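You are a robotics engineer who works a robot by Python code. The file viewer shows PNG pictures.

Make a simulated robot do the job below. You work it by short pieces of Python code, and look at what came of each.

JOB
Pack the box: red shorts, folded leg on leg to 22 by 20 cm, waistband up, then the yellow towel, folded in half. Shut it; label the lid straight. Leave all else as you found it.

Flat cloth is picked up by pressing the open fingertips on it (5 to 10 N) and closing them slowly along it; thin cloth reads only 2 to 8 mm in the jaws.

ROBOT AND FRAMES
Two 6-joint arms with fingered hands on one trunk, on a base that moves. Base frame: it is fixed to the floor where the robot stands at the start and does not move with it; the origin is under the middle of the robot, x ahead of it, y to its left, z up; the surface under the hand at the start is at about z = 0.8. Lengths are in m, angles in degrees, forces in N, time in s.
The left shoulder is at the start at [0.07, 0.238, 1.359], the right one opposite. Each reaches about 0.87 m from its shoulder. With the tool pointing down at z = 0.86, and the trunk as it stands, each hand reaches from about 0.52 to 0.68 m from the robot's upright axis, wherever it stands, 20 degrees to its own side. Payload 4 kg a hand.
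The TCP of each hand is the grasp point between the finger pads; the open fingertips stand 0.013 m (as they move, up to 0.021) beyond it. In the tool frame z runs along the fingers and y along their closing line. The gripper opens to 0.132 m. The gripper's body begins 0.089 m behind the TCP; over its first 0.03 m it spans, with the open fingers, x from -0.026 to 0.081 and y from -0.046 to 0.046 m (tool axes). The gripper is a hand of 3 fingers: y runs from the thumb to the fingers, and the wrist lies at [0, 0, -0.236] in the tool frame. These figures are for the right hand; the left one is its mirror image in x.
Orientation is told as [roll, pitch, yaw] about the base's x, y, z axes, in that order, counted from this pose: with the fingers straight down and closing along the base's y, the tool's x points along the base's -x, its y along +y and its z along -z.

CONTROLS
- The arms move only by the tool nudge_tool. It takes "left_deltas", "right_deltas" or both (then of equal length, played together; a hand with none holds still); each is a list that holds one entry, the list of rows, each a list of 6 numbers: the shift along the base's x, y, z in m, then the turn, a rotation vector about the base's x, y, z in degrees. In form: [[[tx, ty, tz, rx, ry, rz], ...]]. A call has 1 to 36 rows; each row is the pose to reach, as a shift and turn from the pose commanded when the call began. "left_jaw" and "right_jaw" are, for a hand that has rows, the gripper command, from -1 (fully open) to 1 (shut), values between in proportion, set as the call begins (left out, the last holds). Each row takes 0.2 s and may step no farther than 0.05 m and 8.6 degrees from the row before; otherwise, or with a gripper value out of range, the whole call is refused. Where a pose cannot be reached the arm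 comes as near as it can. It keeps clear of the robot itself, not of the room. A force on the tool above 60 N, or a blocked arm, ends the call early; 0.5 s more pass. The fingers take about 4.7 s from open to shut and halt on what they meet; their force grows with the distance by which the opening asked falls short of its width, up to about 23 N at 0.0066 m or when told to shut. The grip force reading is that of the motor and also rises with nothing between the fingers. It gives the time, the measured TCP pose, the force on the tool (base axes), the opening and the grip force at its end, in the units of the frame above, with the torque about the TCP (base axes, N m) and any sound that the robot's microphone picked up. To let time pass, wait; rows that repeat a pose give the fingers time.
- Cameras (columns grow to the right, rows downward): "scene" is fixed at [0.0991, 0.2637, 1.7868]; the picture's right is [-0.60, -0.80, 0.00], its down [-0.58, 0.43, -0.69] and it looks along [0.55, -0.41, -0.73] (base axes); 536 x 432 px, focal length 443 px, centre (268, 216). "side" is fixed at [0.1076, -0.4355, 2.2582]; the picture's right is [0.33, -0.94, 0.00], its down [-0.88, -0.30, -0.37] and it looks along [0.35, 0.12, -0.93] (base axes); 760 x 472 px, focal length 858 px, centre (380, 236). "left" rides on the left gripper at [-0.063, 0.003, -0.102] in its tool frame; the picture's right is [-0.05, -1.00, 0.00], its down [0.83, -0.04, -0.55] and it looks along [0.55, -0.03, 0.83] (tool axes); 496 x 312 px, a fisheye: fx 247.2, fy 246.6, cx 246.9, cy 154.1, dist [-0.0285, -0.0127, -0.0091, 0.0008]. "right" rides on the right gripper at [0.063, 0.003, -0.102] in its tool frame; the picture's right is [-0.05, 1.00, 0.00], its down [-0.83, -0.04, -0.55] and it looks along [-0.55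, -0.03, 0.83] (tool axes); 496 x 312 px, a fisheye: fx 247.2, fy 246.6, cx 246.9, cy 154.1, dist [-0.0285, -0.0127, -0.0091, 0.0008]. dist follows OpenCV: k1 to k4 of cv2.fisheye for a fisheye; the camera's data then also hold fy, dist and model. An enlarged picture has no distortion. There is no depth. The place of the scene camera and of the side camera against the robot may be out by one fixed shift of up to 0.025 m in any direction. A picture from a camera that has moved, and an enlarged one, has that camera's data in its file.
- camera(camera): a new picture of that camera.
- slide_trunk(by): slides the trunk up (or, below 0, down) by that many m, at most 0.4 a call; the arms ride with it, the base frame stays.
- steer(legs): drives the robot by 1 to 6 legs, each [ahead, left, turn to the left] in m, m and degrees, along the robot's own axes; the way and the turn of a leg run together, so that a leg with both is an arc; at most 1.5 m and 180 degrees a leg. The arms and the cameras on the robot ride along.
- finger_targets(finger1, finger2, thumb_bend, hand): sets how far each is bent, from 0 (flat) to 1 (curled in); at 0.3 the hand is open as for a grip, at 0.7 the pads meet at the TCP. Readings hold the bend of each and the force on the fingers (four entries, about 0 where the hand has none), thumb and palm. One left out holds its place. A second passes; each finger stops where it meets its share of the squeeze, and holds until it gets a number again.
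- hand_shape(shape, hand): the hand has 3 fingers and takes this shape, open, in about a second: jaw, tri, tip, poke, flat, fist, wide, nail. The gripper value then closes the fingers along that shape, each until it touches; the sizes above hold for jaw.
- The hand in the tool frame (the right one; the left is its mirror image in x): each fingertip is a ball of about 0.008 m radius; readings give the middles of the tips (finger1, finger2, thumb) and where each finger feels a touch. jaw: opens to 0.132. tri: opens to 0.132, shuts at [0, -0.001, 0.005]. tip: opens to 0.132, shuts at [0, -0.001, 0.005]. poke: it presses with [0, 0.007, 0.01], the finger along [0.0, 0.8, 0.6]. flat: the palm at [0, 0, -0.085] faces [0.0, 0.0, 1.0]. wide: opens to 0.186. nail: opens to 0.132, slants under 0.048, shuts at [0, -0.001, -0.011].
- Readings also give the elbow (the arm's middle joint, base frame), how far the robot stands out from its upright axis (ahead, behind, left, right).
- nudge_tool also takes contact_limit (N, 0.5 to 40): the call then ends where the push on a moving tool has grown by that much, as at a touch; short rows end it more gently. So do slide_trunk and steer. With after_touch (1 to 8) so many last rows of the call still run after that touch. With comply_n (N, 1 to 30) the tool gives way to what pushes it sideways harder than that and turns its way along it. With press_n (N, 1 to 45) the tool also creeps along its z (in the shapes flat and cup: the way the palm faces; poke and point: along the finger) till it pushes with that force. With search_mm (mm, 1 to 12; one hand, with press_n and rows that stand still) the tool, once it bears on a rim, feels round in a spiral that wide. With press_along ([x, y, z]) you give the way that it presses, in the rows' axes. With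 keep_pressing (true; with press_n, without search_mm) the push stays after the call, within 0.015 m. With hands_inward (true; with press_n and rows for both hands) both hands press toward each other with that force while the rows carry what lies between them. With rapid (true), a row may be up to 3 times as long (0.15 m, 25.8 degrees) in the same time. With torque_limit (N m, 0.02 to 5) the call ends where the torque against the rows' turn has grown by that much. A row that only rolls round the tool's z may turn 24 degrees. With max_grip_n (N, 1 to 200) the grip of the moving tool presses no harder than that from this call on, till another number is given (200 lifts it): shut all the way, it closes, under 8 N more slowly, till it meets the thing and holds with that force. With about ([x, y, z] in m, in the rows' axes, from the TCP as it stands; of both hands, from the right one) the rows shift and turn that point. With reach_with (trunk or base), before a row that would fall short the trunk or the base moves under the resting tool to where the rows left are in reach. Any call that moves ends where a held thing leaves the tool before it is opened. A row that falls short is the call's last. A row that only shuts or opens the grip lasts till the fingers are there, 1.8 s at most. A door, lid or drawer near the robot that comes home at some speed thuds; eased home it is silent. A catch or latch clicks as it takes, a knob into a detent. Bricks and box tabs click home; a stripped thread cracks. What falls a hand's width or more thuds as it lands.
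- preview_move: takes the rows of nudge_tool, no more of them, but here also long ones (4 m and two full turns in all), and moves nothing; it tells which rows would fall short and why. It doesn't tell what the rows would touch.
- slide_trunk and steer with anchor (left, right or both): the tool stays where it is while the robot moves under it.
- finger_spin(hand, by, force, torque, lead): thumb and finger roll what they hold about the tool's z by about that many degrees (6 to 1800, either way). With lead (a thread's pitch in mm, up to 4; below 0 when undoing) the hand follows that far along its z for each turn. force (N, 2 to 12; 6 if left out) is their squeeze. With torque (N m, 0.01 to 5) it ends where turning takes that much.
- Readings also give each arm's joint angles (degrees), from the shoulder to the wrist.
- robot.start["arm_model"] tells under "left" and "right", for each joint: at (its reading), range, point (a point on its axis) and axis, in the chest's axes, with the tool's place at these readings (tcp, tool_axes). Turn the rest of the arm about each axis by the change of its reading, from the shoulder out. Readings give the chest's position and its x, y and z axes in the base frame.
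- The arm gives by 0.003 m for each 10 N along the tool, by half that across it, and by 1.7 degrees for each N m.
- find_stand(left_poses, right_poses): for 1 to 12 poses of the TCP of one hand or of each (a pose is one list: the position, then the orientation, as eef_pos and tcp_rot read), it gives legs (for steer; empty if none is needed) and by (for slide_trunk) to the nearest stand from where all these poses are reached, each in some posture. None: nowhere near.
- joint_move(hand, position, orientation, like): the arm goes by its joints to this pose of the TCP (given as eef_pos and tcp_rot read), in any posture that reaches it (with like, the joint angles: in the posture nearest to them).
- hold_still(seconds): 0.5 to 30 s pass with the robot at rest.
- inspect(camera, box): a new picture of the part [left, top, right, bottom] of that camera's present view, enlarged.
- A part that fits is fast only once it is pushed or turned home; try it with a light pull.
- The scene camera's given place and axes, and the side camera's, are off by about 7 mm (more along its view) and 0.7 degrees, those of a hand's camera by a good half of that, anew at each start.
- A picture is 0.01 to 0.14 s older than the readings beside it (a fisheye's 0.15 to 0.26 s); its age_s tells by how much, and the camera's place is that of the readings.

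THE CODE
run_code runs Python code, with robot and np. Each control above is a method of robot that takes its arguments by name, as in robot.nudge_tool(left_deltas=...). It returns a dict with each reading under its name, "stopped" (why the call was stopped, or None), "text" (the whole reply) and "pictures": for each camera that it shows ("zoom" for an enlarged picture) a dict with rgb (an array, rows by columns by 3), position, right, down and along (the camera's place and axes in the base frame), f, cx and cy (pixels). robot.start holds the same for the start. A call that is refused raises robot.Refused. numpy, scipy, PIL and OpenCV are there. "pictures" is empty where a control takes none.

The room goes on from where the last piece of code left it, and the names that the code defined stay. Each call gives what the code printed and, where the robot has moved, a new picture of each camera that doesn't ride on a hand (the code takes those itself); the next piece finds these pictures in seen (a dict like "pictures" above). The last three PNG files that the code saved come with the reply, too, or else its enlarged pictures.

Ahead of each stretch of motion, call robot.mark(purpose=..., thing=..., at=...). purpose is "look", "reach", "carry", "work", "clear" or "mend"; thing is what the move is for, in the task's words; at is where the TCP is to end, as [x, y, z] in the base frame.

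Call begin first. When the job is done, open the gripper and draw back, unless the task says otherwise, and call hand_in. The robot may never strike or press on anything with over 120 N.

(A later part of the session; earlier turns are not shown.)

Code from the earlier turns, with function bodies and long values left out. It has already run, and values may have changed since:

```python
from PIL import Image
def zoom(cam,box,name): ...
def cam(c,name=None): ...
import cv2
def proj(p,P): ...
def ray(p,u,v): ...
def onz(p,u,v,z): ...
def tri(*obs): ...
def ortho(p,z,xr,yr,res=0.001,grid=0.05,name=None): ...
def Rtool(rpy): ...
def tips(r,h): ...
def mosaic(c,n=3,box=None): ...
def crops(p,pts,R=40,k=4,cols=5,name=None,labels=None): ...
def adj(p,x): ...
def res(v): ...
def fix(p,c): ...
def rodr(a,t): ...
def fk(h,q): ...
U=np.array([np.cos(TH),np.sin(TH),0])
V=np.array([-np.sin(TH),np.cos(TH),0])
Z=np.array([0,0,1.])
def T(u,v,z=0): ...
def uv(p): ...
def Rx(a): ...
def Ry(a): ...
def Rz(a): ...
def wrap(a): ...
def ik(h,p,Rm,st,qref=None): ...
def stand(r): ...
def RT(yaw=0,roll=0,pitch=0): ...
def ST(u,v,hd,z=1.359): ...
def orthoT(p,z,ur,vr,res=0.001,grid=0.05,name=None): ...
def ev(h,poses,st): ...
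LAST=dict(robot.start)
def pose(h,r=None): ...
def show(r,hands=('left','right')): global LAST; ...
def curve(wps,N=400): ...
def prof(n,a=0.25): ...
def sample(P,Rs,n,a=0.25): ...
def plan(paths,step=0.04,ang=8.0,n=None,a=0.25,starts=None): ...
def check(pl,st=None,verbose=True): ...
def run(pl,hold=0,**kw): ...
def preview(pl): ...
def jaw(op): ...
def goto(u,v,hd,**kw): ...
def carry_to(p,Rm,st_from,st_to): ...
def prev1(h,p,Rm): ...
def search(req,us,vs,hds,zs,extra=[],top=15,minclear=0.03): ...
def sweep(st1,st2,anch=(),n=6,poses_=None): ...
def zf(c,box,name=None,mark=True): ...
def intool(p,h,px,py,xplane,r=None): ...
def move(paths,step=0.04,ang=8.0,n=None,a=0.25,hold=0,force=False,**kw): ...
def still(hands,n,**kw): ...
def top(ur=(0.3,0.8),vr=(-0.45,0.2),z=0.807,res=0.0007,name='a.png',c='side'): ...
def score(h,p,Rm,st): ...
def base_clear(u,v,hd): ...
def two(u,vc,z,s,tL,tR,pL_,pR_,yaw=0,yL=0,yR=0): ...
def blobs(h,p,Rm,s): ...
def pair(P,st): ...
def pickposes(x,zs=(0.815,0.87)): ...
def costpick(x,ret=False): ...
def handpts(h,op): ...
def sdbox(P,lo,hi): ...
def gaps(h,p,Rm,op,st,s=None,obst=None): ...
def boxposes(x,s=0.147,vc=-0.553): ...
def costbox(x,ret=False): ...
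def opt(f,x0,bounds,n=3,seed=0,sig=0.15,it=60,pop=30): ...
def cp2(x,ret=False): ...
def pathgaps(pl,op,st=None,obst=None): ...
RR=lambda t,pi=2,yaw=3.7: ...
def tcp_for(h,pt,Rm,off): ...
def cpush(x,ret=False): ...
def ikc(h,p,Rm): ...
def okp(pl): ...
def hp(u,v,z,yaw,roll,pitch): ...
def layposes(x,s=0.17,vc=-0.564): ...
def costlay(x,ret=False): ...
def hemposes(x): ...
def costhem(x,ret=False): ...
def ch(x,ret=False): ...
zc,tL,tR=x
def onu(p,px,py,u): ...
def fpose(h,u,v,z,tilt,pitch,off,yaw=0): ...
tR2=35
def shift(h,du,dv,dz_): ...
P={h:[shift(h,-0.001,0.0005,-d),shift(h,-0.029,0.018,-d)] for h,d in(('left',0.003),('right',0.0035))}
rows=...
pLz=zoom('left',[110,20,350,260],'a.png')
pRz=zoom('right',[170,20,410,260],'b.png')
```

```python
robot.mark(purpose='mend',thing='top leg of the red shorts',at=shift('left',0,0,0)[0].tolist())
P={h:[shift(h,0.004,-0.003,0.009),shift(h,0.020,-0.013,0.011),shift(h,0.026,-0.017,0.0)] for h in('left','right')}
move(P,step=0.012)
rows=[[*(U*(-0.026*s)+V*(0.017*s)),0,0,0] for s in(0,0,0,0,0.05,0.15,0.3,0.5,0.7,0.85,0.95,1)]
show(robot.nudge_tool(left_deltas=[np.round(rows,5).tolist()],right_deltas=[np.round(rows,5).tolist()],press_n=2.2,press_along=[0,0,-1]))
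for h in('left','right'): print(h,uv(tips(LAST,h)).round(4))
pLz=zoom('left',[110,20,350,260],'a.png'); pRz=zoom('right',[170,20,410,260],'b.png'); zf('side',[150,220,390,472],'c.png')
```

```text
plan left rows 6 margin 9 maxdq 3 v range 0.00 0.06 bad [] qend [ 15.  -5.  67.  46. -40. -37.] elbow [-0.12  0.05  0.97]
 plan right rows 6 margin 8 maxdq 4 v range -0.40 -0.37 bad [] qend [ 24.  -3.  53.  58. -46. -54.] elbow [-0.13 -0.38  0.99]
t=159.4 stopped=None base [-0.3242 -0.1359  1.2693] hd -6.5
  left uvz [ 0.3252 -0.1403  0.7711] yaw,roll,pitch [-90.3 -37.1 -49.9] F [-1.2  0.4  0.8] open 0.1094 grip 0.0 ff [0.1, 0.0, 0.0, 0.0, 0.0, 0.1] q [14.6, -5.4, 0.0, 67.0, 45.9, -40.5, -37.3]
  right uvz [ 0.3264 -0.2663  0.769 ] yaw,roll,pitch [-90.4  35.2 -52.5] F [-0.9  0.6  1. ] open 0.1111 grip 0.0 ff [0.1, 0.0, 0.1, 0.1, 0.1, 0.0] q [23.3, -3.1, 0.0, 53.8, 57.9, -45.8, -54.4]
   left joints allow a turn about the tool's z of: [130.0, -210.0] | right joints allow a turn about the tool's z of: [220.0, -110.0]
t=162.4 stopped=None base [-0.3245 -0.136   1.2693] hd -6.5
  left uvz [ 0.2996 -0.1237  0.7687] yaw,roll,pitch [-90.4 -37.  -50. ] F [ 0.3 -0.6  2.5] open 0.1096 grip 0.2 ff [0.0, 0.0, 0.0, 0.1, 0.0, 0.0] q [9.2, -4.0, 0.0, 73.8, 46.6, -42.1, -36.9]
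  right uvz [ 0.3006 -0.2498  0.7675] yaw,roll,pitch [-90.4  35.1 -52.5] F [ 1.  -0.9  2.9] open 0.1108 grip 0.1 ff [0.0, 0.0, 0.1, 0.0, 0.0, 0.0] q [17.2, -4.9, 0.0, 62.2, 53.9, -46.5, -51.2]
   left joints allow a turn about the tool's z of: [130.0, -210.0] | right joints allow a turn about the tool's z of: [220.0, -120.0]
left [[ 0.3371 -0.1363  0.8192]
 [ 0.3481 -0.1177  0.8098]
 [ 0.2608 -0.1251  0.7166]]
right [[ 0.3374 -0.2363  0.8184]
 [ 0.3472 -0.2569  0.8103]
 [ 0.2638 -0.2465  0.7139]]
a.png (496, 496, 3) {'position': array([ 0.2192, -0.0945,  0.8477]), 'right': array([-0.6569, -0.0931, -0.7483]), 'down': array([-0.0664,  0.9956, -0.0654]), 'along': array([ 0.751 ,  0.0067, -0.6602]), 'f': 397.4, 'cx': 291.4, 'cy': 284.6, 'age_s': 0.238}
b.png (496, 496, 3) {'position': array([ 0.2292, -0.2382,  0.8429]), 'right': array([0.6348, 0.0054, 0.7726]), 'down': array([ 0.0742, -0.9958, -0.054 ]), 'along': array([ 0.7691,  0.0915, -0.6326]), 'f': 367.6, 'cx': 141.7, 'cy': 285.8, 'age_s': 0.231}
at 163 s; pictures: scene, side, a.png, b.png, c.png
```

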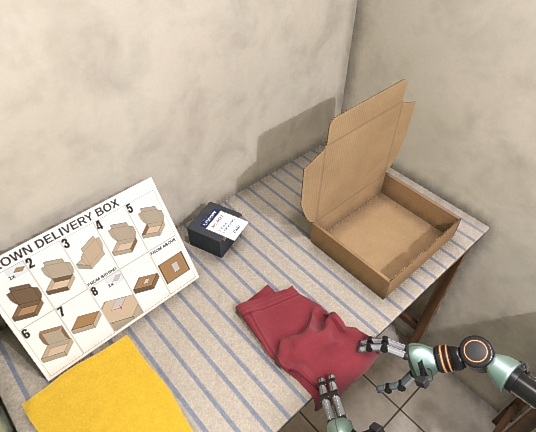

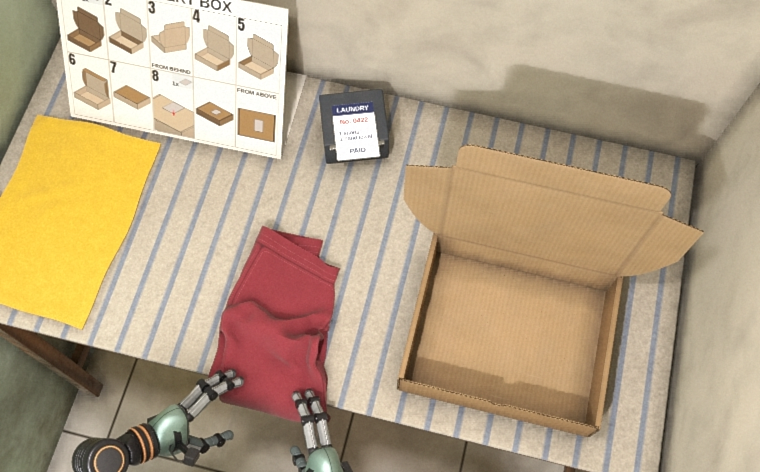

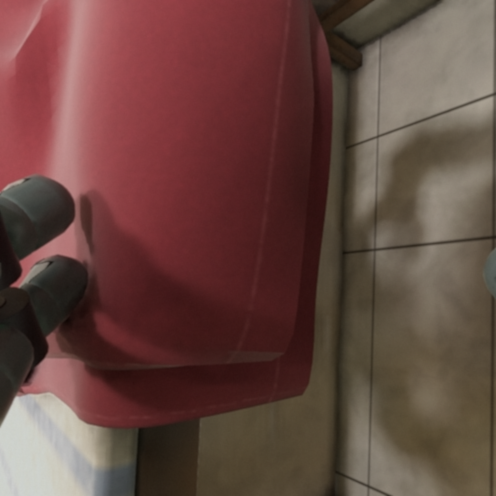

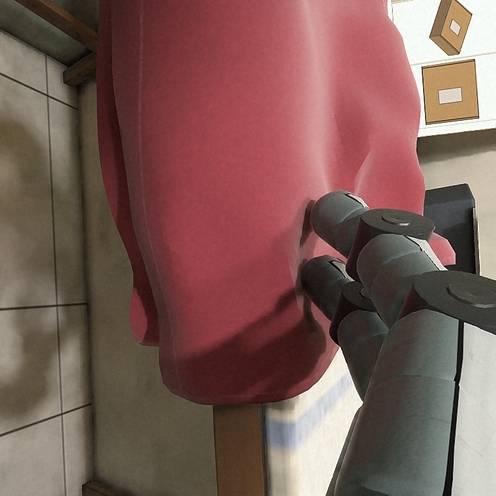

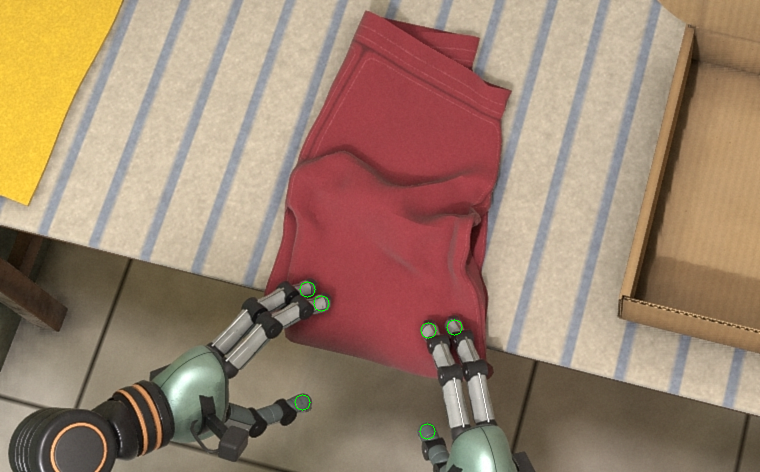

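```python
for u in(0.30,0.31,0.32,0.33):
    print(u,'top inner',onu(pLz,284,352,u),'low inner',onu(pLz,305,392,u),'top outer',onu(pRz,165,385,u),'low outer',onu(pRz,133,340,u))
    print('   L low',[onu(pLz,a,b,u) for a,b in((320,250),(333,100))],'L top',[onu(pLz,a,b,u) for a,b in((303,250),(313,90))])
    print('   R low',[onu(pRz,a,b,u) for a,b in((132,270),(100,150))],'R top',[onu(pRz,a,b,u) for a,b in((150,290),(122,150),(112,30))])
pS=zf('scene',[280,300,410,420],'a.png'); pD=zf('side',[190,350,350,450],'b.png')
```

```text
0.3 top inner [ 0.3    -0.1002  0.7704] low inner [ 0.3    -0.0875  0.7613] top outer [ 0.3    -0.2856  0.7747] low outer [ 0.3    -0.2722  0.7625]
   L low [array([ 0.3   , -0.1323,  0.7567]), array([ 0.3   , -0.1838,  0.7527])] L top [array([ 0.3   , -0.1314,  0.7642]), array([ 0.3   , -0.1835,  0.7621])]
   R low [array([ 0.3   , -0.2489,  0.7636]), array([ 0.3   , -0.2052,  0.7514])] R top [array([ 0.3   , -0.2559,  0.7707]), array([ 0.3   , -0.2082,  0.7617]), array([ 0.3   , -0.166 ,  0.7599])]
0.31 top inner [ 0.31   -0.0987  0.7618] low inner [ 0.31   -0.0846  0.7517] top outer [ 0.31   -0.2887  0.7673] low outer [ 0.31   -0.2738  0.7538]
   L low [array([ 0.31  , -0.1344,  0.7465]), array([ 0.31  , -0.1917,  0.7421])] L top [array([ 0.31  , -0.1334,  0.7549]), array([ 0.31  , -0.1913,  0.7526])]
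   R low [array([ 0.31 , -0.248,  0.755]), array([ 0.31  , -0.1995,  0.7415])] R top [array([ 0.31  , -0.2558,  0.7629]), array([ 0.31  , -0.2029,  0.753 ]), array([ 0.31  , -0.1561,  0.7509])]
0.32 top inner [ 0.32   -0.0973  0.7532] low inner [ 0.32   -0.0818  0.7421] top outer [ 0.32   -0.2917  0.7599] low outer [ 0.32   -0.2754  0.7451]
   L low [array([ 0.32  , -0.1365,  0.7364]), array([ 0.32  , -0.1995,  0.7315])] L top [array([ 0.32  , -0.1354,  0.7456]), array([ 0.32  , -0.1991,  0.7431])]
   R low [array([ 0.32  , -0.2471,  0.7464]), array([ 0.32  , -0.1939,  0.7316])] R top [array([ 0.32  , -0.2556,  0.7551]), array([ 0.32  , -0.1976,  0.7442]), array([ 0.32  , -0.1462,  0.7419])]
0.33 top inner [ 0.33   -0.0958  0.7446] low inner [ 0.33   -0.0789  0.7324] top outer [ 0.33   -0.2948  0.7526] low outer [ 0.33   -0.277   0.7364]
   L low [array([ 0.33  , -0.1386,  0.7263]), array([ 0.33  , -0.2074,  0.721 ])] L top [array([ 0.33  , -0.1374,  0.7363]), array([ 0.33  , -0.2069,  0.7336])]
   R low [array([ 0.33  , -0.2462,  0.7378]), array([ 0.33  , -0.1882,  0.7216])] R top [array([ 0.33  , -0.2555,  0.7473]), array([ 0.33  , -0.1922,  0.7354]), array([ 0.33  , -0.1363,  0.7329])]
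at 163 s; pictures: a.png, b.png
```

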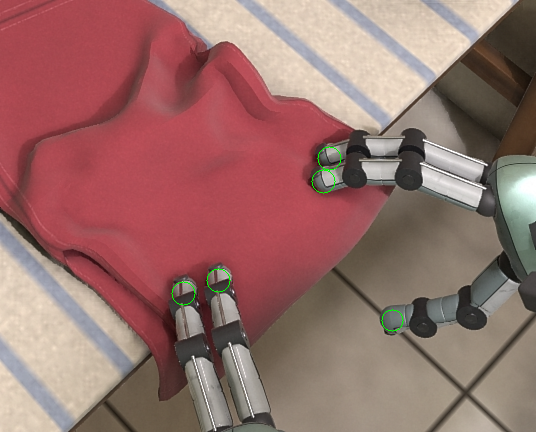

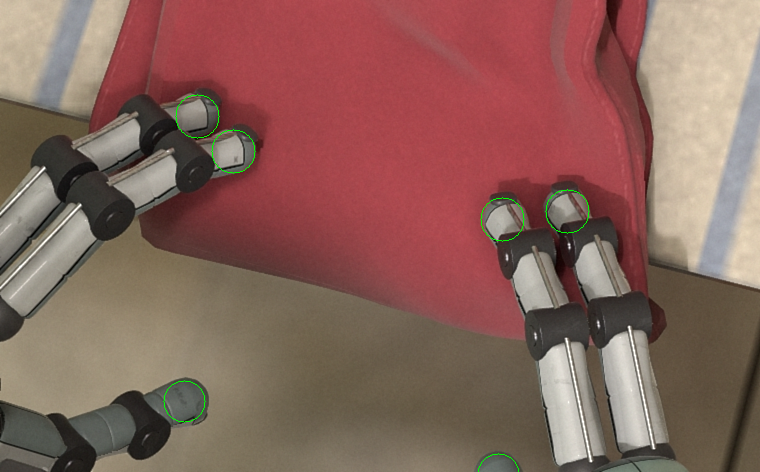

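```python
for nm,o in dict(topin=((pLz,284,352),(pD,143,236)),lowin=((pLz,305,392),(pS,162,400)),topout=((pRz,165,385),(pD,665,325))).items():
    X,e=tri(*o); print(nm,uv(X).round(4),np.round(e,4))
print('front outline',[uv(onz(pD,a,b,0.762)).round(3) for a,b in((160,250),(330,290),(430,320),(520,343))])
oT=[0,-0.009,0.004]
vL,vR=-0.122,-0.255
st=stand(LAST)
arc=[(0.295,0.715,70),(0.333,0.718,76),(0.336,0.742,78),(0.316,0.756,76),(0.297,0.775,72),(0.287,0.797,68)]
for u,z,pi in arc:
    P={'left':fpose('left',u,vL,z,-tL,pi,oT),'right':fpose('right',u,vR,z,tR2,pi,oT)}
    print(u,z,pi,np.round(pair(P,st)),[ik(h,*P[h],st)['q'].round(0) if ik(h,*P[h],st) else None for h in P])
```

```text
topin [ 0.3094 -0.0999  0.762 ] [0.0012 0.0012]
lowin [ 0.3245 -0.0821  0.7392] [0.0018 0.0018]
topout [ 0.3262 -0.2949  0.7548] [0.0012 0.0012]
front outline [array([ 0.306, -0.109,  0.762]), array([ 0.307, -0.174,  0.762]), array([ 0.305, -0.213,  0.762]), array([ 0.305, -0.247,  0.762])]
0.295 0.715 70 [14. 13. 41.] [array([ 10.,  -3.,  53., -78.,  30.,  75.]), array([ 21.,  -3.,  37., -80.,  40.,  72.])]
0.333 0.718 76 [ 10. -71.   0.] [array([ 22.,  -3.,  32., -56.,  36.,  50.]), None]
0.336 0.742 78 [ 16. -69.   0.] [array([ 18.,  -3.,  42., -62.,  34.,  56.]), None]
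0.316 0.756 76 [14. 12. 41.] [array([ 11.,  -3.,  57., -76.,  30.,  73.]), array([ 21.,  -3.,  42., -79.,  40.,  70.])]
0.297 0.775 72 [12. 10. 41.] [array([  5.,  -4.,  70.,  83., -30., -84.]), array([ 13.,  -4.,  60.,  84., -39., -88.])]
0.287 0.797 68 [11.  9. 41.] [array([  2.,  -4.,  80.,  65., -32., -63.]), array([ 10.,  -4.,  71.,  69., -42., -71.])]
at 163 s; pictures: none, as the robot has not moved
```

```python
oT=[0,-0.015,0.004]
for dzt in(0,-0.02,-0.04):
  st2=(st[0],st[1],st[2],st[3]+dzt)
  for tr in(29,32,35):
    out=[]
    for u,zl,zr,pi in [(0.295,0.722,0.727,66),(0.337,0.721,0.727,72),(0.338,0.748,0.750,75),(0.316,0.760,0.762,74),(0.297,0.777,0.778,72),(0.287,0.797,0.797,68),(0.30,0.87,0.87,45)]:
        P={'left':fpose('left',u,vL,zl,-tL,pi,oT),'right':fpose('right',u,vR,zr,tr,pi,oT)}
        out.append(np.round(pair(P,st2))[:2])
    print(dzt,tr,np.array(out).T.tolist())
```

```text
0 29 [[13.0, 17.0, 15.0, 14.0, 12.0, 11.0, 12.0], [5.0, 9.0, 9.0, 5.0, 4.0, 3.0, 0.0]]
0 32 [[13.0, 17.0, 15.0, 14.0, 12.0, 11.0, 12.0], [8.0, 2.0, 12.0, 8.0, 7.0, 6.0, 4.0]]
0 35 [[13.0, 17.0, 15.0, 14.0, 12.0, 11.0, 12.0], [11.0, -69.0, 8.0, 11.0, 9.0, 9.0, 8.0]]
-0.02 29 [[13.0, 15.0, 14.0, 13.0, 12.0, 11.0, 12.0], [5.0, 8.0, 7.0, 4.0, 3.0, 2.0, -0.0]]
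-0.02 32 [[13.0, 15.0, 14.0, 13.0, 12.0, 11.0, 12.0], [7.0, 12.0, 10.0, 7.0, 6.0, 5.0, 4.0]]
-0.02 35 [[13.0, 15.0, 14.0, 13.0, 12.0, 11.0, 12.0], [10.0, 11.0, 13.0, 10.0, 9.0, 8.0, 7.0]]
-0.04 29 [[13.0, 14.0, 14.0, 13.0, 11.0, 10.0, 11.0], [4.0, 7.0, 5.0, 4.0, 3.0, 1.0, -1.0]]
-0.04 32 [[13.0, 14.0, 14.0, 13.0, 11.0, 10.0, 11.0], [7.0, 10.0, 9.0, 6.0, 6.0, 5.0, 3.0]]
-0.04 35 [[13.0, 14.0, 14.0, 13.0, 11.0, 10.0, 11.0], [9.0, 13.0, 12.0, 9.0, 8.0, 8.0, 7.0]]
at 163 s; pictures: none, as the robot has not moved
```

```python
robot.mark(purpose='reach',thing='both hems of the red shorts',at=T(0.337,vL,0.74).tolist())
for h in('left','right'):
    show(robot.finger_targets(finger1=0.03,finger2=0.03,thumb_bend=0.65,hand=h),(h,))
    print(LAST[h+'_fingertips'],LAST[h+'_bend'],uv(tips(LAST,h)).round(3))
oT=np.array(LAST['left_fingertips'][2])
W=[(0.292,0.728,0.730,64,33),(0.312,0.719,0.723,70,31),(0.338,0.723,0.727,72,29.5),(0.340,0.748,0.750,75,31)]
P={'left':[fpose('left',u,vL,zl,-tL,pi,oT) for u,zl,zr,pi,tr in W],'right':[fpose('right',u,vR,zr,tr,pi,oT) for u,zl,zr,pi,tr in W]}
pl_=plan(P,step=0.016,ang=6)
print(check(pl_),okp(pl_))
for h in pl_:
    p,r,_=pl_[h]; F=np.array(LAST[h+'_fingertips'])
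    for k in(2,0,1): print(h,k,[uv(p[i]+r[i].as_matrix()@F[k])[[0,2]].round(3).tolist() for i in range(len(p))])
cam('left','b.png'); cam('right','c.png')
```

```text
t=164.5 stopped=None base [-0.3244 -0.1358  1.2692] hd -6.5
  left uvz [ 0.2989 -0.1238  0.768 ] yaw,roll,pitch [-90.4 -37.1 -49.8] F [-0.8  0.3  0.3] open 0.096 grip 0.1 ff [0.1, 0.0, 0.0, 0.0, 0.1, 0.0] q [9.1, -4.0, 0.0, 73.9, 46.5, -42.1, -36.6]
[[-0.0121, 0.0953, -0.0072], [0.012, 0.0971, -0.0083], [0.0005, -0.0145, 0.0023]] [0.09, 0.07, 0.66] [[ 0.35  -0.13   0.849]
 [ 0.362 -0.11   0.842]
 [ 0.291 -0.125  0.756]]
t=165.9 stopped=None base [-0.3241 -0.1358  1.2692] hd -6.5
  right uvz [ 0.3007 -0.2494  0.7666] yaw,roll,pitch [-90.5  35.2 -52.4] F [-0.6 -0.1 -0.1] open 0.1005 grip 0.1 ff [0.0, 0.0, 0.1, 0.0, 0.0, 0.0] q [17.2, -4.9, 0.0, 62.1, 53.9, -46.6, -51.2]
[[0.0124, 0.1006, -0.011], [-0.0123, 0.1005, -0.0103], [0.0007, -0.0137, 0.0023]] [0.03, 0.03, 0.66] [[ 0.35  -0.246  0.856]
 [ 0.361 -0.266  0.847]
 [ 0.293 -0.247  0.755]]
 plan left rows 12 margin 12 maxdq 17 v range 0.02 0.06 bad [] qend [  18.   -3.   47.  107.  -31. -111.] elbow [-0.11  0.06  0.97]
 plan right rows 12 margin 8 maxdq 15 v range -0.39 -0.37 bad [] qend [  26.   -5.   34.  106.  -35. -115.] elbow [-0.11 -0.37  1.  ]
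True True
left 2 [[0.29, 0.755], [0.29, 0.75], [0.291, 0.742], [0.291, 0.734], [0.293, 0.727], [0.305, 0.72], [0.32, 0.719], [0.335, 0.721], [0.339, 0.726], [0.34, 0.737], [0.34, 0.745], [0.34, 0.748]]
left 0 [[0.35, 0.855], [0.346, 0.851], [0.34, 0.847], [0.333, 0.842], [0.327, 0.837], [0.332, 0.833], [0.343, 0.833], [0.356, 0.835], [0.357, 0.841], [0.355, 0.851], [0.354, 0.86], [0.354, 0.863]]
left 1 [[0.361, 0.845], [0.358, 0.843], [0.352, 0.839], [0.346, 0.834], [0.34, 0.831], [0.346, 0.827], [0.356, 0.828], [0.369, 0.831], [0.371, 0.836], [0.369, 0.847], [0.368, 0.856], [0.368, 0.859]]
right 2 [[0.293, 0.753], [0.293, 0.748], [0.292, 0.74], [0.293, 0.733], [0.295, 0.727], [0.309, 0.723], [0.323, 0.723], [0.336, 0.725], [0.34, 0.73], [0.341, 0.739], [0.341, 0.747], [0.341, 0.75]]
right 0 [[0.348, 0.855], [0.344, 0.851], [0.338, 0.847], [0.331, 0.842], [0.327, 0.839], [0.334, 0.836], [0.344, 0.837], [0.356, 0.839], [0.357, 0.844], [0.356, 0.854], [0.354, 0.862], [0.354, 0.865]]
right 1 [[0.36, 0.846], [0.356, 0.843], [0.35, 0.839], [0.344, 0.835], [0.339, 0.833], [0.346, 0.831], [0.357, 0.832], [0.368, 0.835], [0.37, 0.84], [0.368, 0.85], [0.367, 0.858], [0.367, 0.861]]
at 166 s; pictures: scene, side, b.png, c.png
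```

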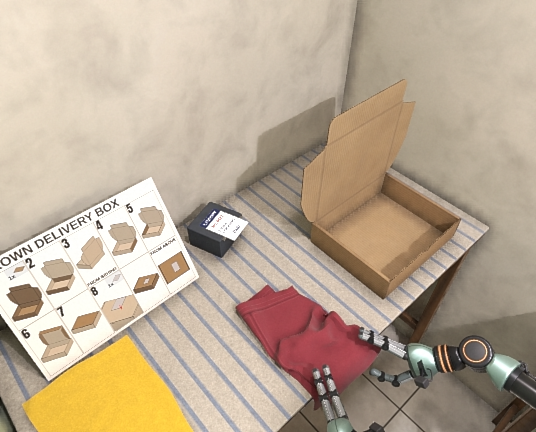

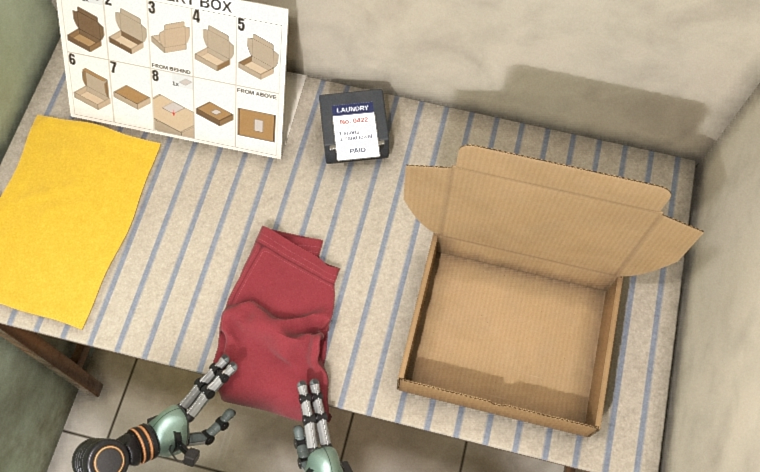

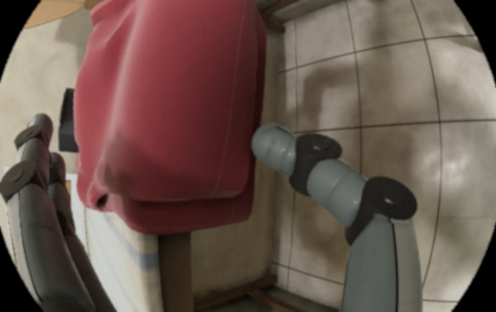

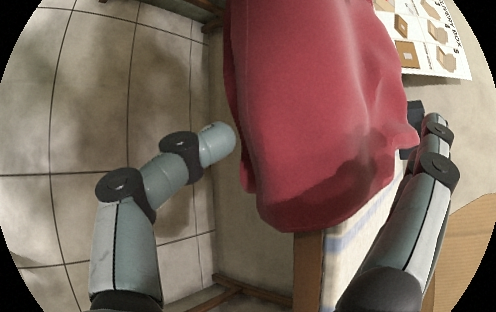

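```python
pl_=plan(P,step=0.014,ang=5)
assert check(pl_)
run(pl_)
for h in('left','right'): print(h,uv(tips(LAST,h)).round(4))
pLz=zoom('left',[130,20,400,290],'a.png'); pRz=zoom('right',[100,20,370,290],'b.png'); zf('side',[150,250,390,472],'c.png')
```

```text
plan left rows 13 margin 12 maxdq 16 v range 0.02 0.06 bad [] qend [  18.   -3.   47.  107.  -31. -111.] elbow [-0.11  0.06  0.97]
 plan right rows 13 margin 8 maxdq 13 v range -0.39 -0.37 bad [] qend [  26.   -5.   34.  106.  -35. -115.] elbow [-0.11 -0.37  1.  ]
t=170.0 stopped=None base [-0.3238 -0.1358  1.2692] hd -6.5
  left uvz [ 0.3433 -0.1214  0.7608] yaw,roll,pitch [-90. -37. -75.] F [-1.3  0.4 -0.5] open 0.0999 grip 0.0 ff [0.1, 0.0, 0.1, 0.0, 0.0, 0.1] q [17.1, -2.9, 0.0, 47.7, 107.2, -30.7, -110.7]
  right uvz [ 0.3427 -0.2553  0.7637] yaw,roll,pitch [-89.7  30.8 -74.7] F [-0.7  0.1 -0.1] open 0.1001 grip 0.0 ff [0.0, 0.0, 0.1, 0.0, 0.0, 0.1] q [24.9, -5.0, 0.0, 37.0, 103.4, -34.7, -113.0]
   left joints allow a turn about the tool's z of: [60.0, -280.0] | right joints allow a turn about the tool's z of: [280.0, -60.0]
left [[ 0.3538 -0.1248  0.8625]
 [ 0.3679 -0.1051  0.8585]
 [ 0.34   -0.1217  0.7475]]
right [[ 0.3538 -0.2499  0.8649]
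 [ 0.3676 -0.2698  0.8607]
 [ 0.3397 -0.2545  0.751 ]]
a.png (496, 496, 3) {'position': array([ 0.2378, -0.0908,  0.7951]), 'right': array([-0.2841, -0.0679, -0.9564]), 'down': array([-0.0452,  0.9974, -0.0573]), 'along': array([ 0.9577,  0.027 , -0.2864]), 'f': 327.0, 'cx': 204.8, 'cy': 245.4, 'age_s': 0.221}
b.png (496, 496, 3) {'position': array([ 0.2492, -0.2329,  0.7978]), 'right': array([ 0.2889, -0.0149,  0.9572]), 'down': array([ 0.0274, -0.9993, -0.0239]), 'along': array([ 0.957 ,  0.0332, -0.2883]), 'f': 333.5, 'cx': 276.5, 'cy': 245.5, 'age_s': 0.234}
at 170 s; pictures: scene, side, a.png, b.png, c.png
```

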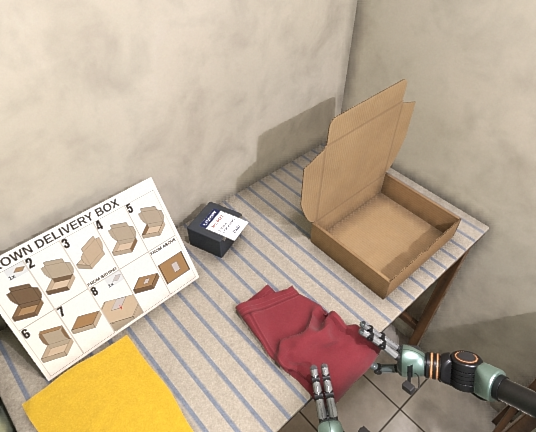

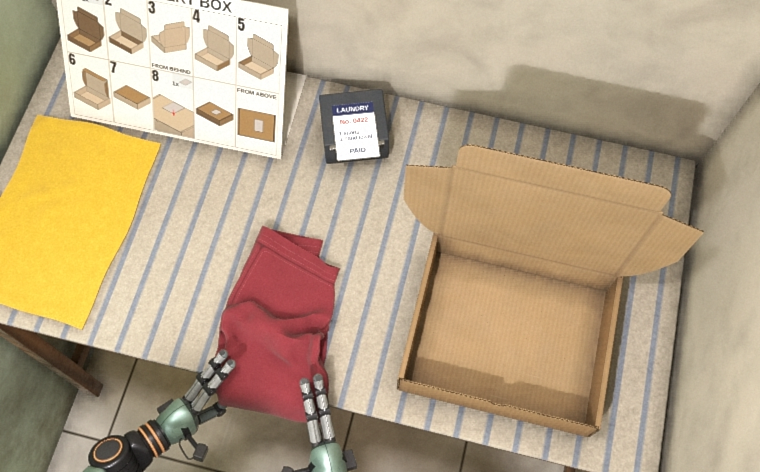

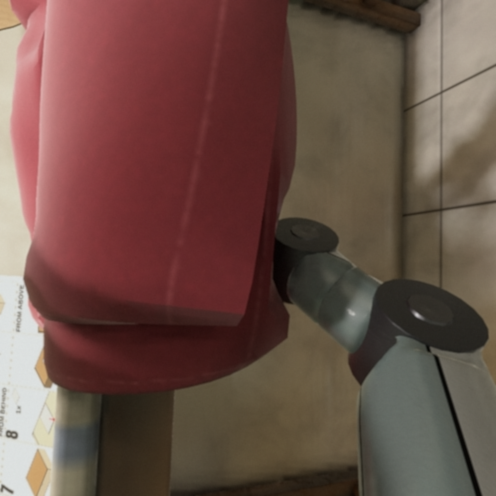

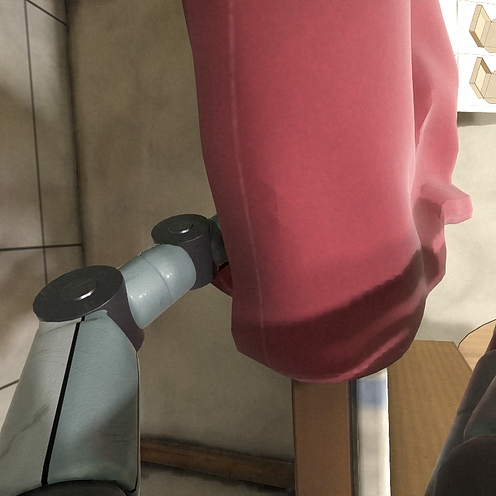

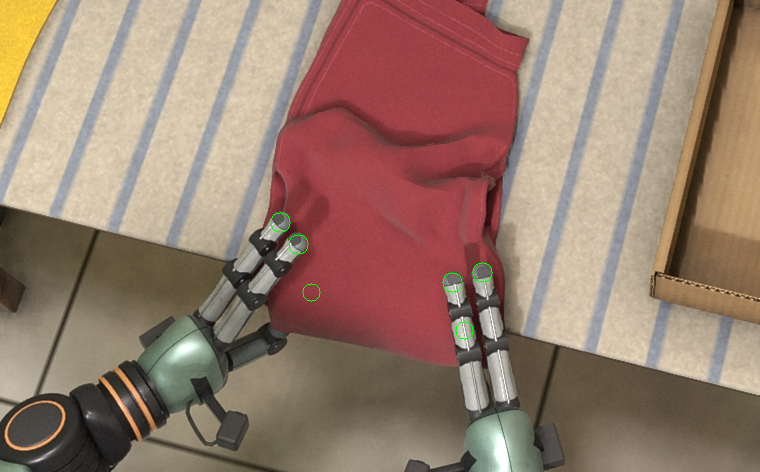

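```python
W=[(0.324,0.761,0.762,75,32),(0.307,0.776,0.777,73,33),(0.298,0.796,0.796,70,34)]
P={'left':[fpose('left',u,vL,zl,-tL,pi,oT) for u,zl,zr,pi,tr in W],'right':[fpose('right',u,vR,zr,tr,pi,oT) for u,zl,zr,pi,tr in W]}
robot.mark(purpose='reach',thing='both hems of the red shorts',at=P['left'][-1][0].tolist())
move(P,step=0.012,ang=5)
for h in('left','right'): print(h,uv(tips(LAST,h)).round(4))
pLz=zoom('left',[130,20,400,290],'a.png'); pRz=zoom('right',[100,20,370,290],'b.png'); zf('side',[150,250,390,472],'c.png')
```

```text
plan left rows 8 margin 11 maxdq 9 v range 0.02 0.06 bad [] qend [  4.  -4.  77.  70. -31. -69.] elbow [-0.18  0.06  0.95]
 plan right rows 8 margin 7 maxdq 8 v range -0.39 -0.36 bad [] qend [ 12.  -5.  68.  72. -40. -75.] elbow [-0.19 -0.36  0.96]
t=171.9 stopped=None base [-0.3242 -0.1359  1.2692] hd -6.5
  left uvz [ 0.3025 -0.1221  0.8094] yaw,roll,pitch [-89.9 -36.8 -69.9] F [-1.2  0.3 -0.2] open 0.0999 grip 0.0 ff [0.0, 0.0, 0.0, 0.0, 0.1, 0.0] q [4.1, -4.5, 0.0, 77.1, 69.3, -31.2, -68.2]
  right uvz [ 0.3021 -0.2553  0.8093] yaw,roll,pitch [-90.   34.1 -70.2] F [-0.6 -0.1 -0.5] open 0.1001 grip 0.1 ff [0.1, 0.1, 0.0, 0.0, 0.1, 0.0] q [11.6, -4.5, 0.0, 68.1, 72.4, -39.8, -75.2]
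   left joints allow a turn about the tool's z of: [100.0, -240.0] | right joints allow a turn about the tool's z of: [240.0, -90.0]
left [[ 0.322  -0.1254  0.9097]
 [ 0.3356 -0.1057  0.9045]
 [ 0.298  -0.1225  0.7964]]
right [[ 0.3211 -0.2513  0.9094]
 [ 0.3356 -0.2703  0.9036]
 [ 0.298  -0.2543  0.797 ]]
a.png (496, 496, 3) {'position': array([ 0.2004, -0.0948,  0.8536]), 'right': array([-0.3669, -0.0771, -0.9271]), 'down': array([-0.0523,  0.9967, -0.0623]), 'along': array([ 0.9288,  0.0257, -0.3697]), 'f': 327.0, 'cx': 204.8, 'cy': 245.4, 'age_s': 0.233}
b.png (496, 496, 3) {'position': array([ 0.2123, -0.2429,  0.8528]), 'right': array([ 0.3678, -0.0106,  0.9298]), 'down': array([ 0.0789, -0.996 , -0.0425]), 'along': array([ 0.9266,  0.089 , -0.3655]), 'f': 333.5, 'cx': 276.5, 'cy': 245.5, 'age_s': 0.213}
at 172 s; pictures: scene, side, a.png, b.png, c.png
```

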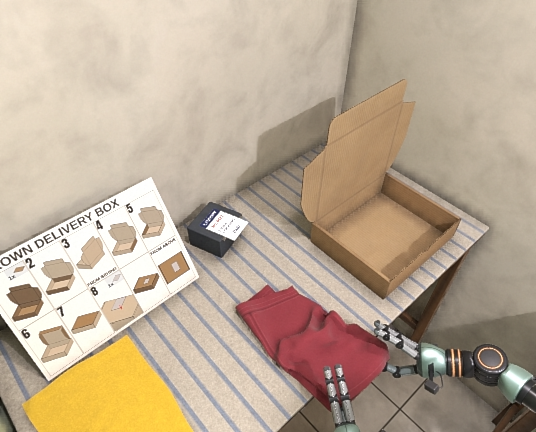

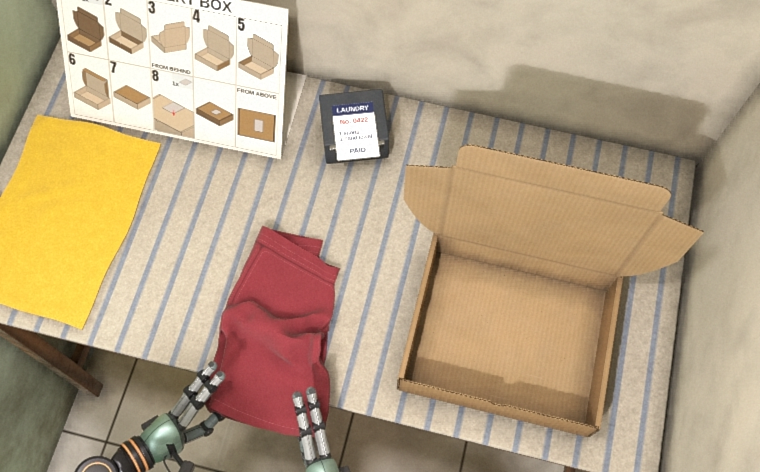

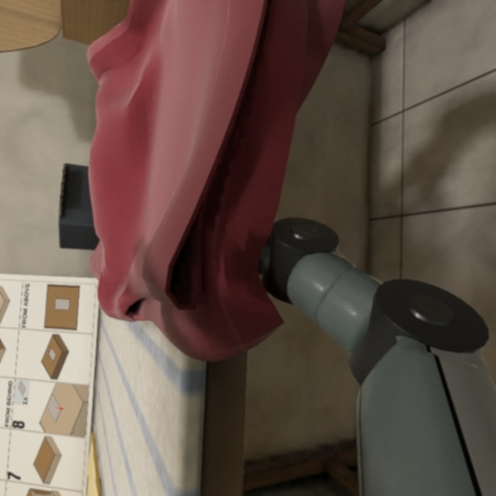

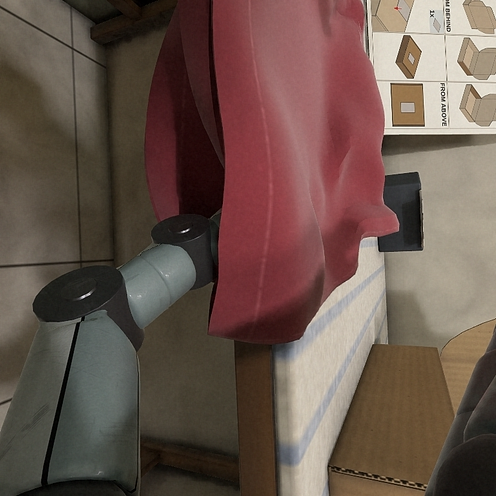

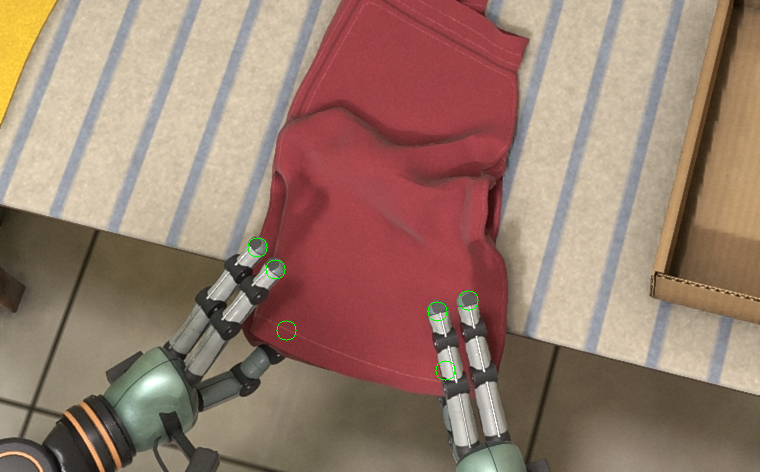

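```python
def bright(p,name,g=0.6):
    Image.fromarray((255*(p['rgb']/255.)**g).astype(np.uint8)).save(name)
pRz=zoom('right',[150,70,280,200],'a.png'); bright(pRz,'a.png')
pL=cam('left'); im=cv2.resize((255*(pL['rgb']/255.)**0.6).astype(np.uint8),None,fx=2,fy=2,interpolation=cv2.INTER_CUBIC); Image.fromarray(im).save('b.png')
pS=zf('scene',[330,325,420,400],'c.png')
```

```text
a.png (496, 496, 3) {'position': array([ 0.2123, -0.2429,  0.8528]), 'right': array([ 0.3678, -0.0106,  0.9298]), 'down': array([ 0.0789, -0.996 , -0.0425]), 'along': array([ 0.9266,  0.089 , -0.3655]), 'f': 855.7, 'cx': 374.2, 'cy': 324.7, 'age_s': 0.213}
at 172 s; pictures: a.png, b.png, c.png
```

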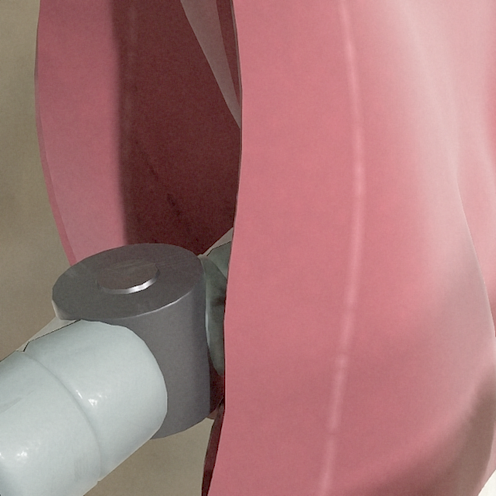

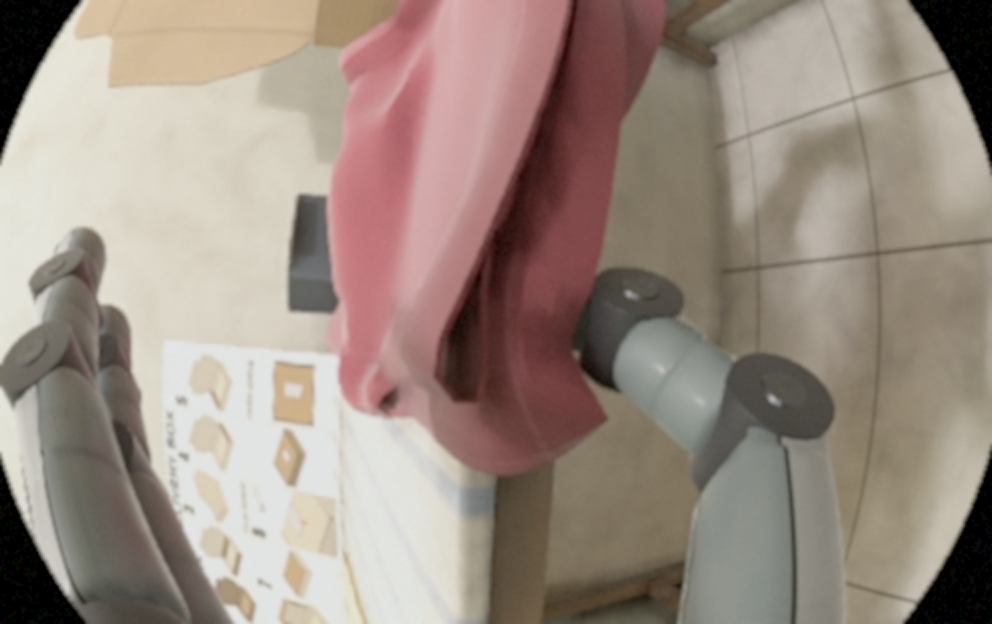

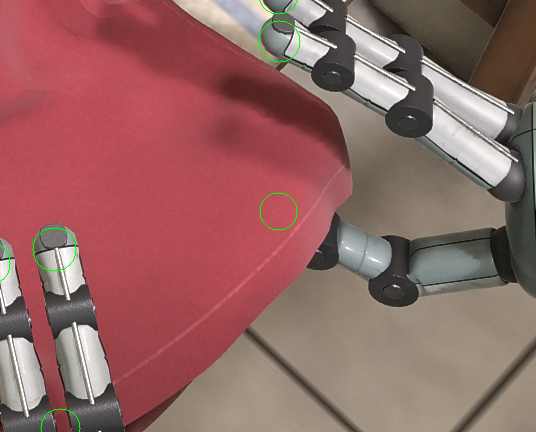

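```python
for u in(0.29,0.30,0.31,0.32,0.33):
    print(u,[onu(pRz,a,b,u).tolist() for a,b in((36,50),(75,265),(205,253),(233,230),(205,470))])
print(proj(pRz,tips(LAST,'right')[2]))
pR=cam('right'); im=cv2.resize((255*(pR['rgb']/255.)**0.6).astype(np.uint8),None,fx=2,fy=2,interpolation=cv2.INTER_CUBIC); Image.fromarray(im).save('b.png')
p2=zoom('right',[185,115,245,175],'a.png'); bright(p2,'a.png',0.5)
p3=zoom('left',[200,0,380,120],'c.png'); bright(p3,'c.png',0.5)
```

```text
0.29 [[0.29, -0.2168, 0.7619], [0.29, -0.249, 0.7675], [0.29, -0.2489, 0.7895], [0.29, -0.2461, 0.794], [0.29, -0.2783, 0.7881]]
0.3 [[0.3, -0.2125, 0.7528], [0.3, -0.2479, 0.7589], [0.3, -0.2477, 0.7831], [0.3, -0.2447, 0.7881], [0.3, -0.2801, 0.7816]]
0.31 [[0.31, -0.2081, 0.7437], [0.31, -0.2467, 0.7504], [0.31, -0.2465, 0.7768], [0.31, -0.2432, 0.7822], [0.31, -0.2819, 0.7751]]
0.32 [[0.32, -0.2037, 0.7346], [0.32, -0.2456, 0.7418], [0.32, -0.2454, 0.7704], [0.32, -0.2418, 0.7763], [0.32, -0.2837, 0.7686]]
0.33 [[0.33, -0.1993, 0.7255], [0.33, -0.2444, 0.7333], [0.33, -0.2442, 0.7641], [0.33, -0.2404, 0.7704], [0.33, -0.2855, 0.7621]]
[283.2414 291.8183]
a.png (496, 496, 3) {'position': array([ 0.2123, -0.2429,  0.8528]), 'right': array([ 0.3678, -0.0106,  0.9298]), 'down': array([ 0.0789, -0.996 , -0.0425]), 'along': array([ 0.9266,  0.089 , -0.3655]), 'f': 1850.3, 'cx': 494.3, 'cy': 318.6, 'age_s': 0.213}
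c.png (496, 496, 3) {'position': array([ 0.2004, -0.0948,  0.8536]), 'right': array([-0.3669, -0.0771, -0.9271]), 'down': array([-0.0523,  0.9967, -0.0623]), 'along': array([ 0.9288,  0.0257, -0.3697]), 'f': 510.4, 'cx': 115.8, 'cy': 504.2, 'age_s': 0.233}
at 172 s; pictures: b.png, a.png, c.png
```

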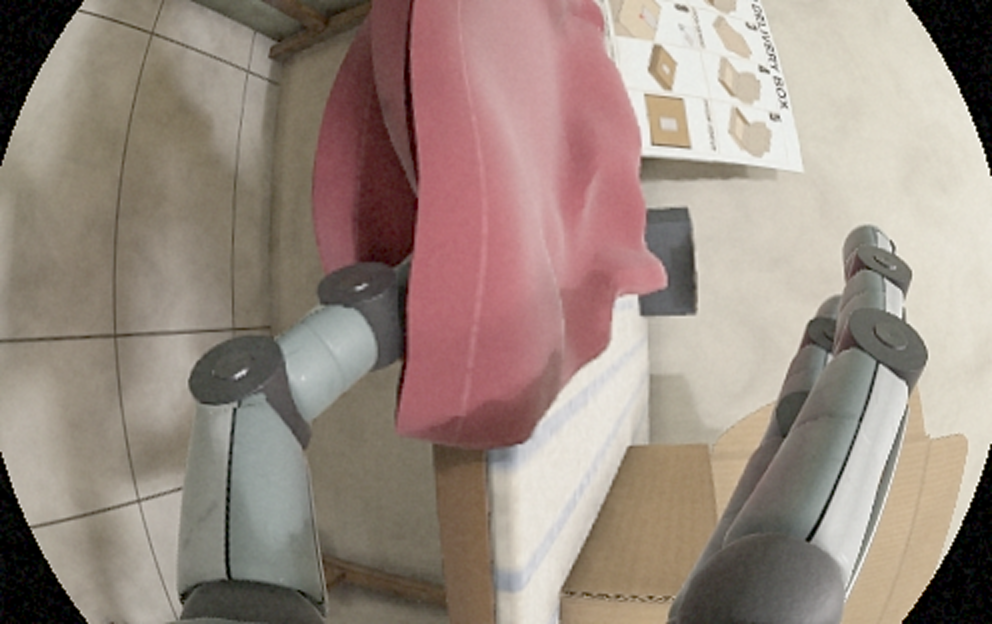

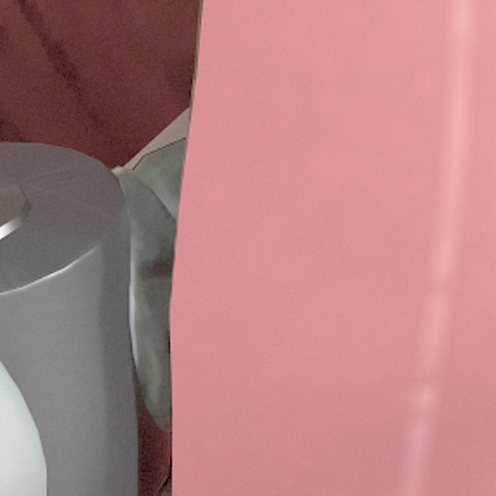

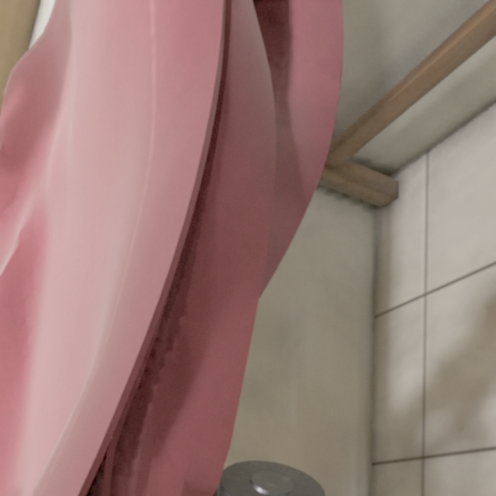

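```python
p4=zoom('right',[150,0,280,130],'a.png'); bright(p4,'a.png',0.5)
p5=zoom('left',[210,0,350,140],'b.png'); bright(p5,'b.png',0.5)
def dense(P,n=40):
    P=np.array(P,float); s=np.r_[0,np.cumsum(np.linalg.norm(np.diff(P,axis=0),axis=1))]; t=np.linspace(0,s[-1],n)
    return np.c_[np.interp(t,s,P[:,0]),np.interp(t,s,P[:,1])]
```

```text
a.png (496, 496, 3) {'position': array([ 0.2123, -0.2429,  0.8528]), 'right': array([ 0.3678, -0.0106,  0.9298]), 'down': array([ 0.0789, -0.996 , -0.0425]), 'along': array([ 0.9266,  0.089 , -0.3655]), 'f': 711.6, 'cx': 368.9, 'cy': 566.2, 'age_s': 0.213}
b.png (496, 496, 3) {'position': array([ 0.2004, -0.0948,  0.8536]), 'right': array([-0.3669, -0.0771, -0.9271]), 'down': array([-0.0523,  0.9967, -0.0623]), 'along': array([ 0.9288,  0.0257, -0.3697]), 'f': 663.3, 'cx': 128.5, 'cy': 534.0, 'age_s': 0.233}
at 172 s; pictures: a.png, b.png
```

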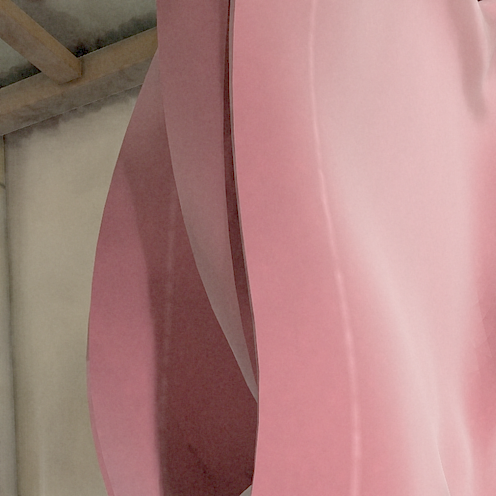

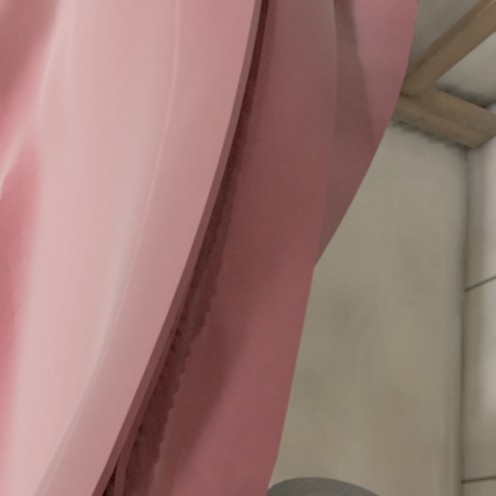

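```python
def match(pa,A,pb,B):
    out=[]
    for a in dense(A,8):
        best=min(((max(tri((pa,*a),(pb,*b))[1]),tuple(b)) for b in dense(B,80)))
        X,e=tri((pa,*a),(pb,*best[1])); out.append((uv(X).round(3).tolist(),round(best[0],4)))
    return out
print('lower upper-layer',*match(p4,[(158,30),(163,100),(180,200),(210,300),(258,400)],p5,[(270,480),(314,268),(330,150),(336,60),(332,0)]),sep='\n')
print('bottom layer',*match(p4,[(157,55),(120,150),(95,260),(87,360),(105,490)],p5,[(314,268),(360,185),(400,90),(418,0)]),sep='\n')
print('top leg',*match(p4,[(230,0),(233,160),(252,300),(259,400)],p5,[(105,490),(170,330),(225,170),(262,0)]),sep='\n')
```

```text
lower upper-layer
([0.286, -0.171, 0.782], 0.0)
([0.295, -0.173, 0.776], 0.0)
([0.309, -0.173, 0.767], 0.0)
([0.328, -0.171, 0.755], 0.0)
([0.366, -0.164, 0.733], 0.0001)
([0.426, -0.152, 0.698], 0.0005)
([0.462, -0.159, 0.68], 0.0055)
([0.299, -0.228, 0.781], 0.0083)
bottom layer
([0.291, -0.171, 0.779], 0.0)
([0.29, -0.18, 0.774], 0.0)
([0.29, -0.189, 0.769], 0.0)
([0.291, -0.199, 0.765], 0.0001)
([0.295, -0.208, 0.759], 0.0)
([0.301, -0.217, 0.752], 0.0)
([0.315, -0.226, 0.741], 0.0)
([0.332, -0.237, 0.727], 0.0001)
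top leg
([0.266, -0.19, 0.808], 0.0)
([0.269, -0.194, 0.806], 0.0)
([0.273, -0.198, 0.803], 0.0)
([0.278, -0.203, 0.8], 0.0)
([0.287, -0.206, 0.796], 0.0)
([0.298, -0.21, 0.791], 0.0)
([0.308, -0.216, 0.785], 0.0)
([0.32, -0.224, 0.779], 0.0)
at 172 s; pictures: none, as the robot has not moved
```

```python
Pp,Rm=pose('right')
def toolray(p,px,py,zt):
    o=Rm.T@(p['position']-Pp); d=Rm.T@ray(p,px,py); return (o+d*(zt-o[2])/d[2]).round(4)
for zt in(-0.02,-0.01,0,0.01):
    print(zt,[toolray(p4,a,b,zt).tolist() for a,b in((163,100),(210,300),(258,400))],[uv(Pp+Rm@toolray(p4,a,b,zt)).round(3).tolist() for a,b in((163,100),(210,300),(258,400))])
for zt in(-0.02,): print('top hem',[toolray(pRz,a,b,zt).tolist() for a,b in((240,130),(225,320),(210,490))])
```

```text
-0.02 [[0.0633, -0.0169, -0.02], [0.0446, -0.0156, -0.02], [0.0329, -0.0119, -0.02]] [[0.247, -0.214, 0.811], [0.258, -0.23, 0.809], [0.265, -0.239, 0.81]]
-0.01 [[0.0633, -0.0193, -0.01], [0.0424, -0.0179, -0.01], [0.0292, -0.0137, -0.01]] [[0.254, -0.208, 0.806], [0.266, -0.226, 0.803], [0.274, -0.237, 0.805]]
0 [[0.0634, -0.0217, 0.0], [0.0402, -0.0201, 0.0], [0.0255, -0.0155, 0.0]] [[0.261, -0.203, 0.801], [0.274, -0.222, 0.798], [0.283, -0.234, 0.8]]
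0.01 [[0.0634, -0.0242, 0.01], [0.0379, -0.0224, 0.01], [0.0219, -0.0173, 0.01]] [[0.268, -0.197, 0.796], [0.282, -0.218, 0.793], [0.292, -0.232, 0.794]]
top hem [[0.0323, -0.012, -0.02], [0.0098, -0.0169, -0.02], [-0.017, -0.0228, -0.02]]
at 172 s; pictures: none, as the robot has not moved
```

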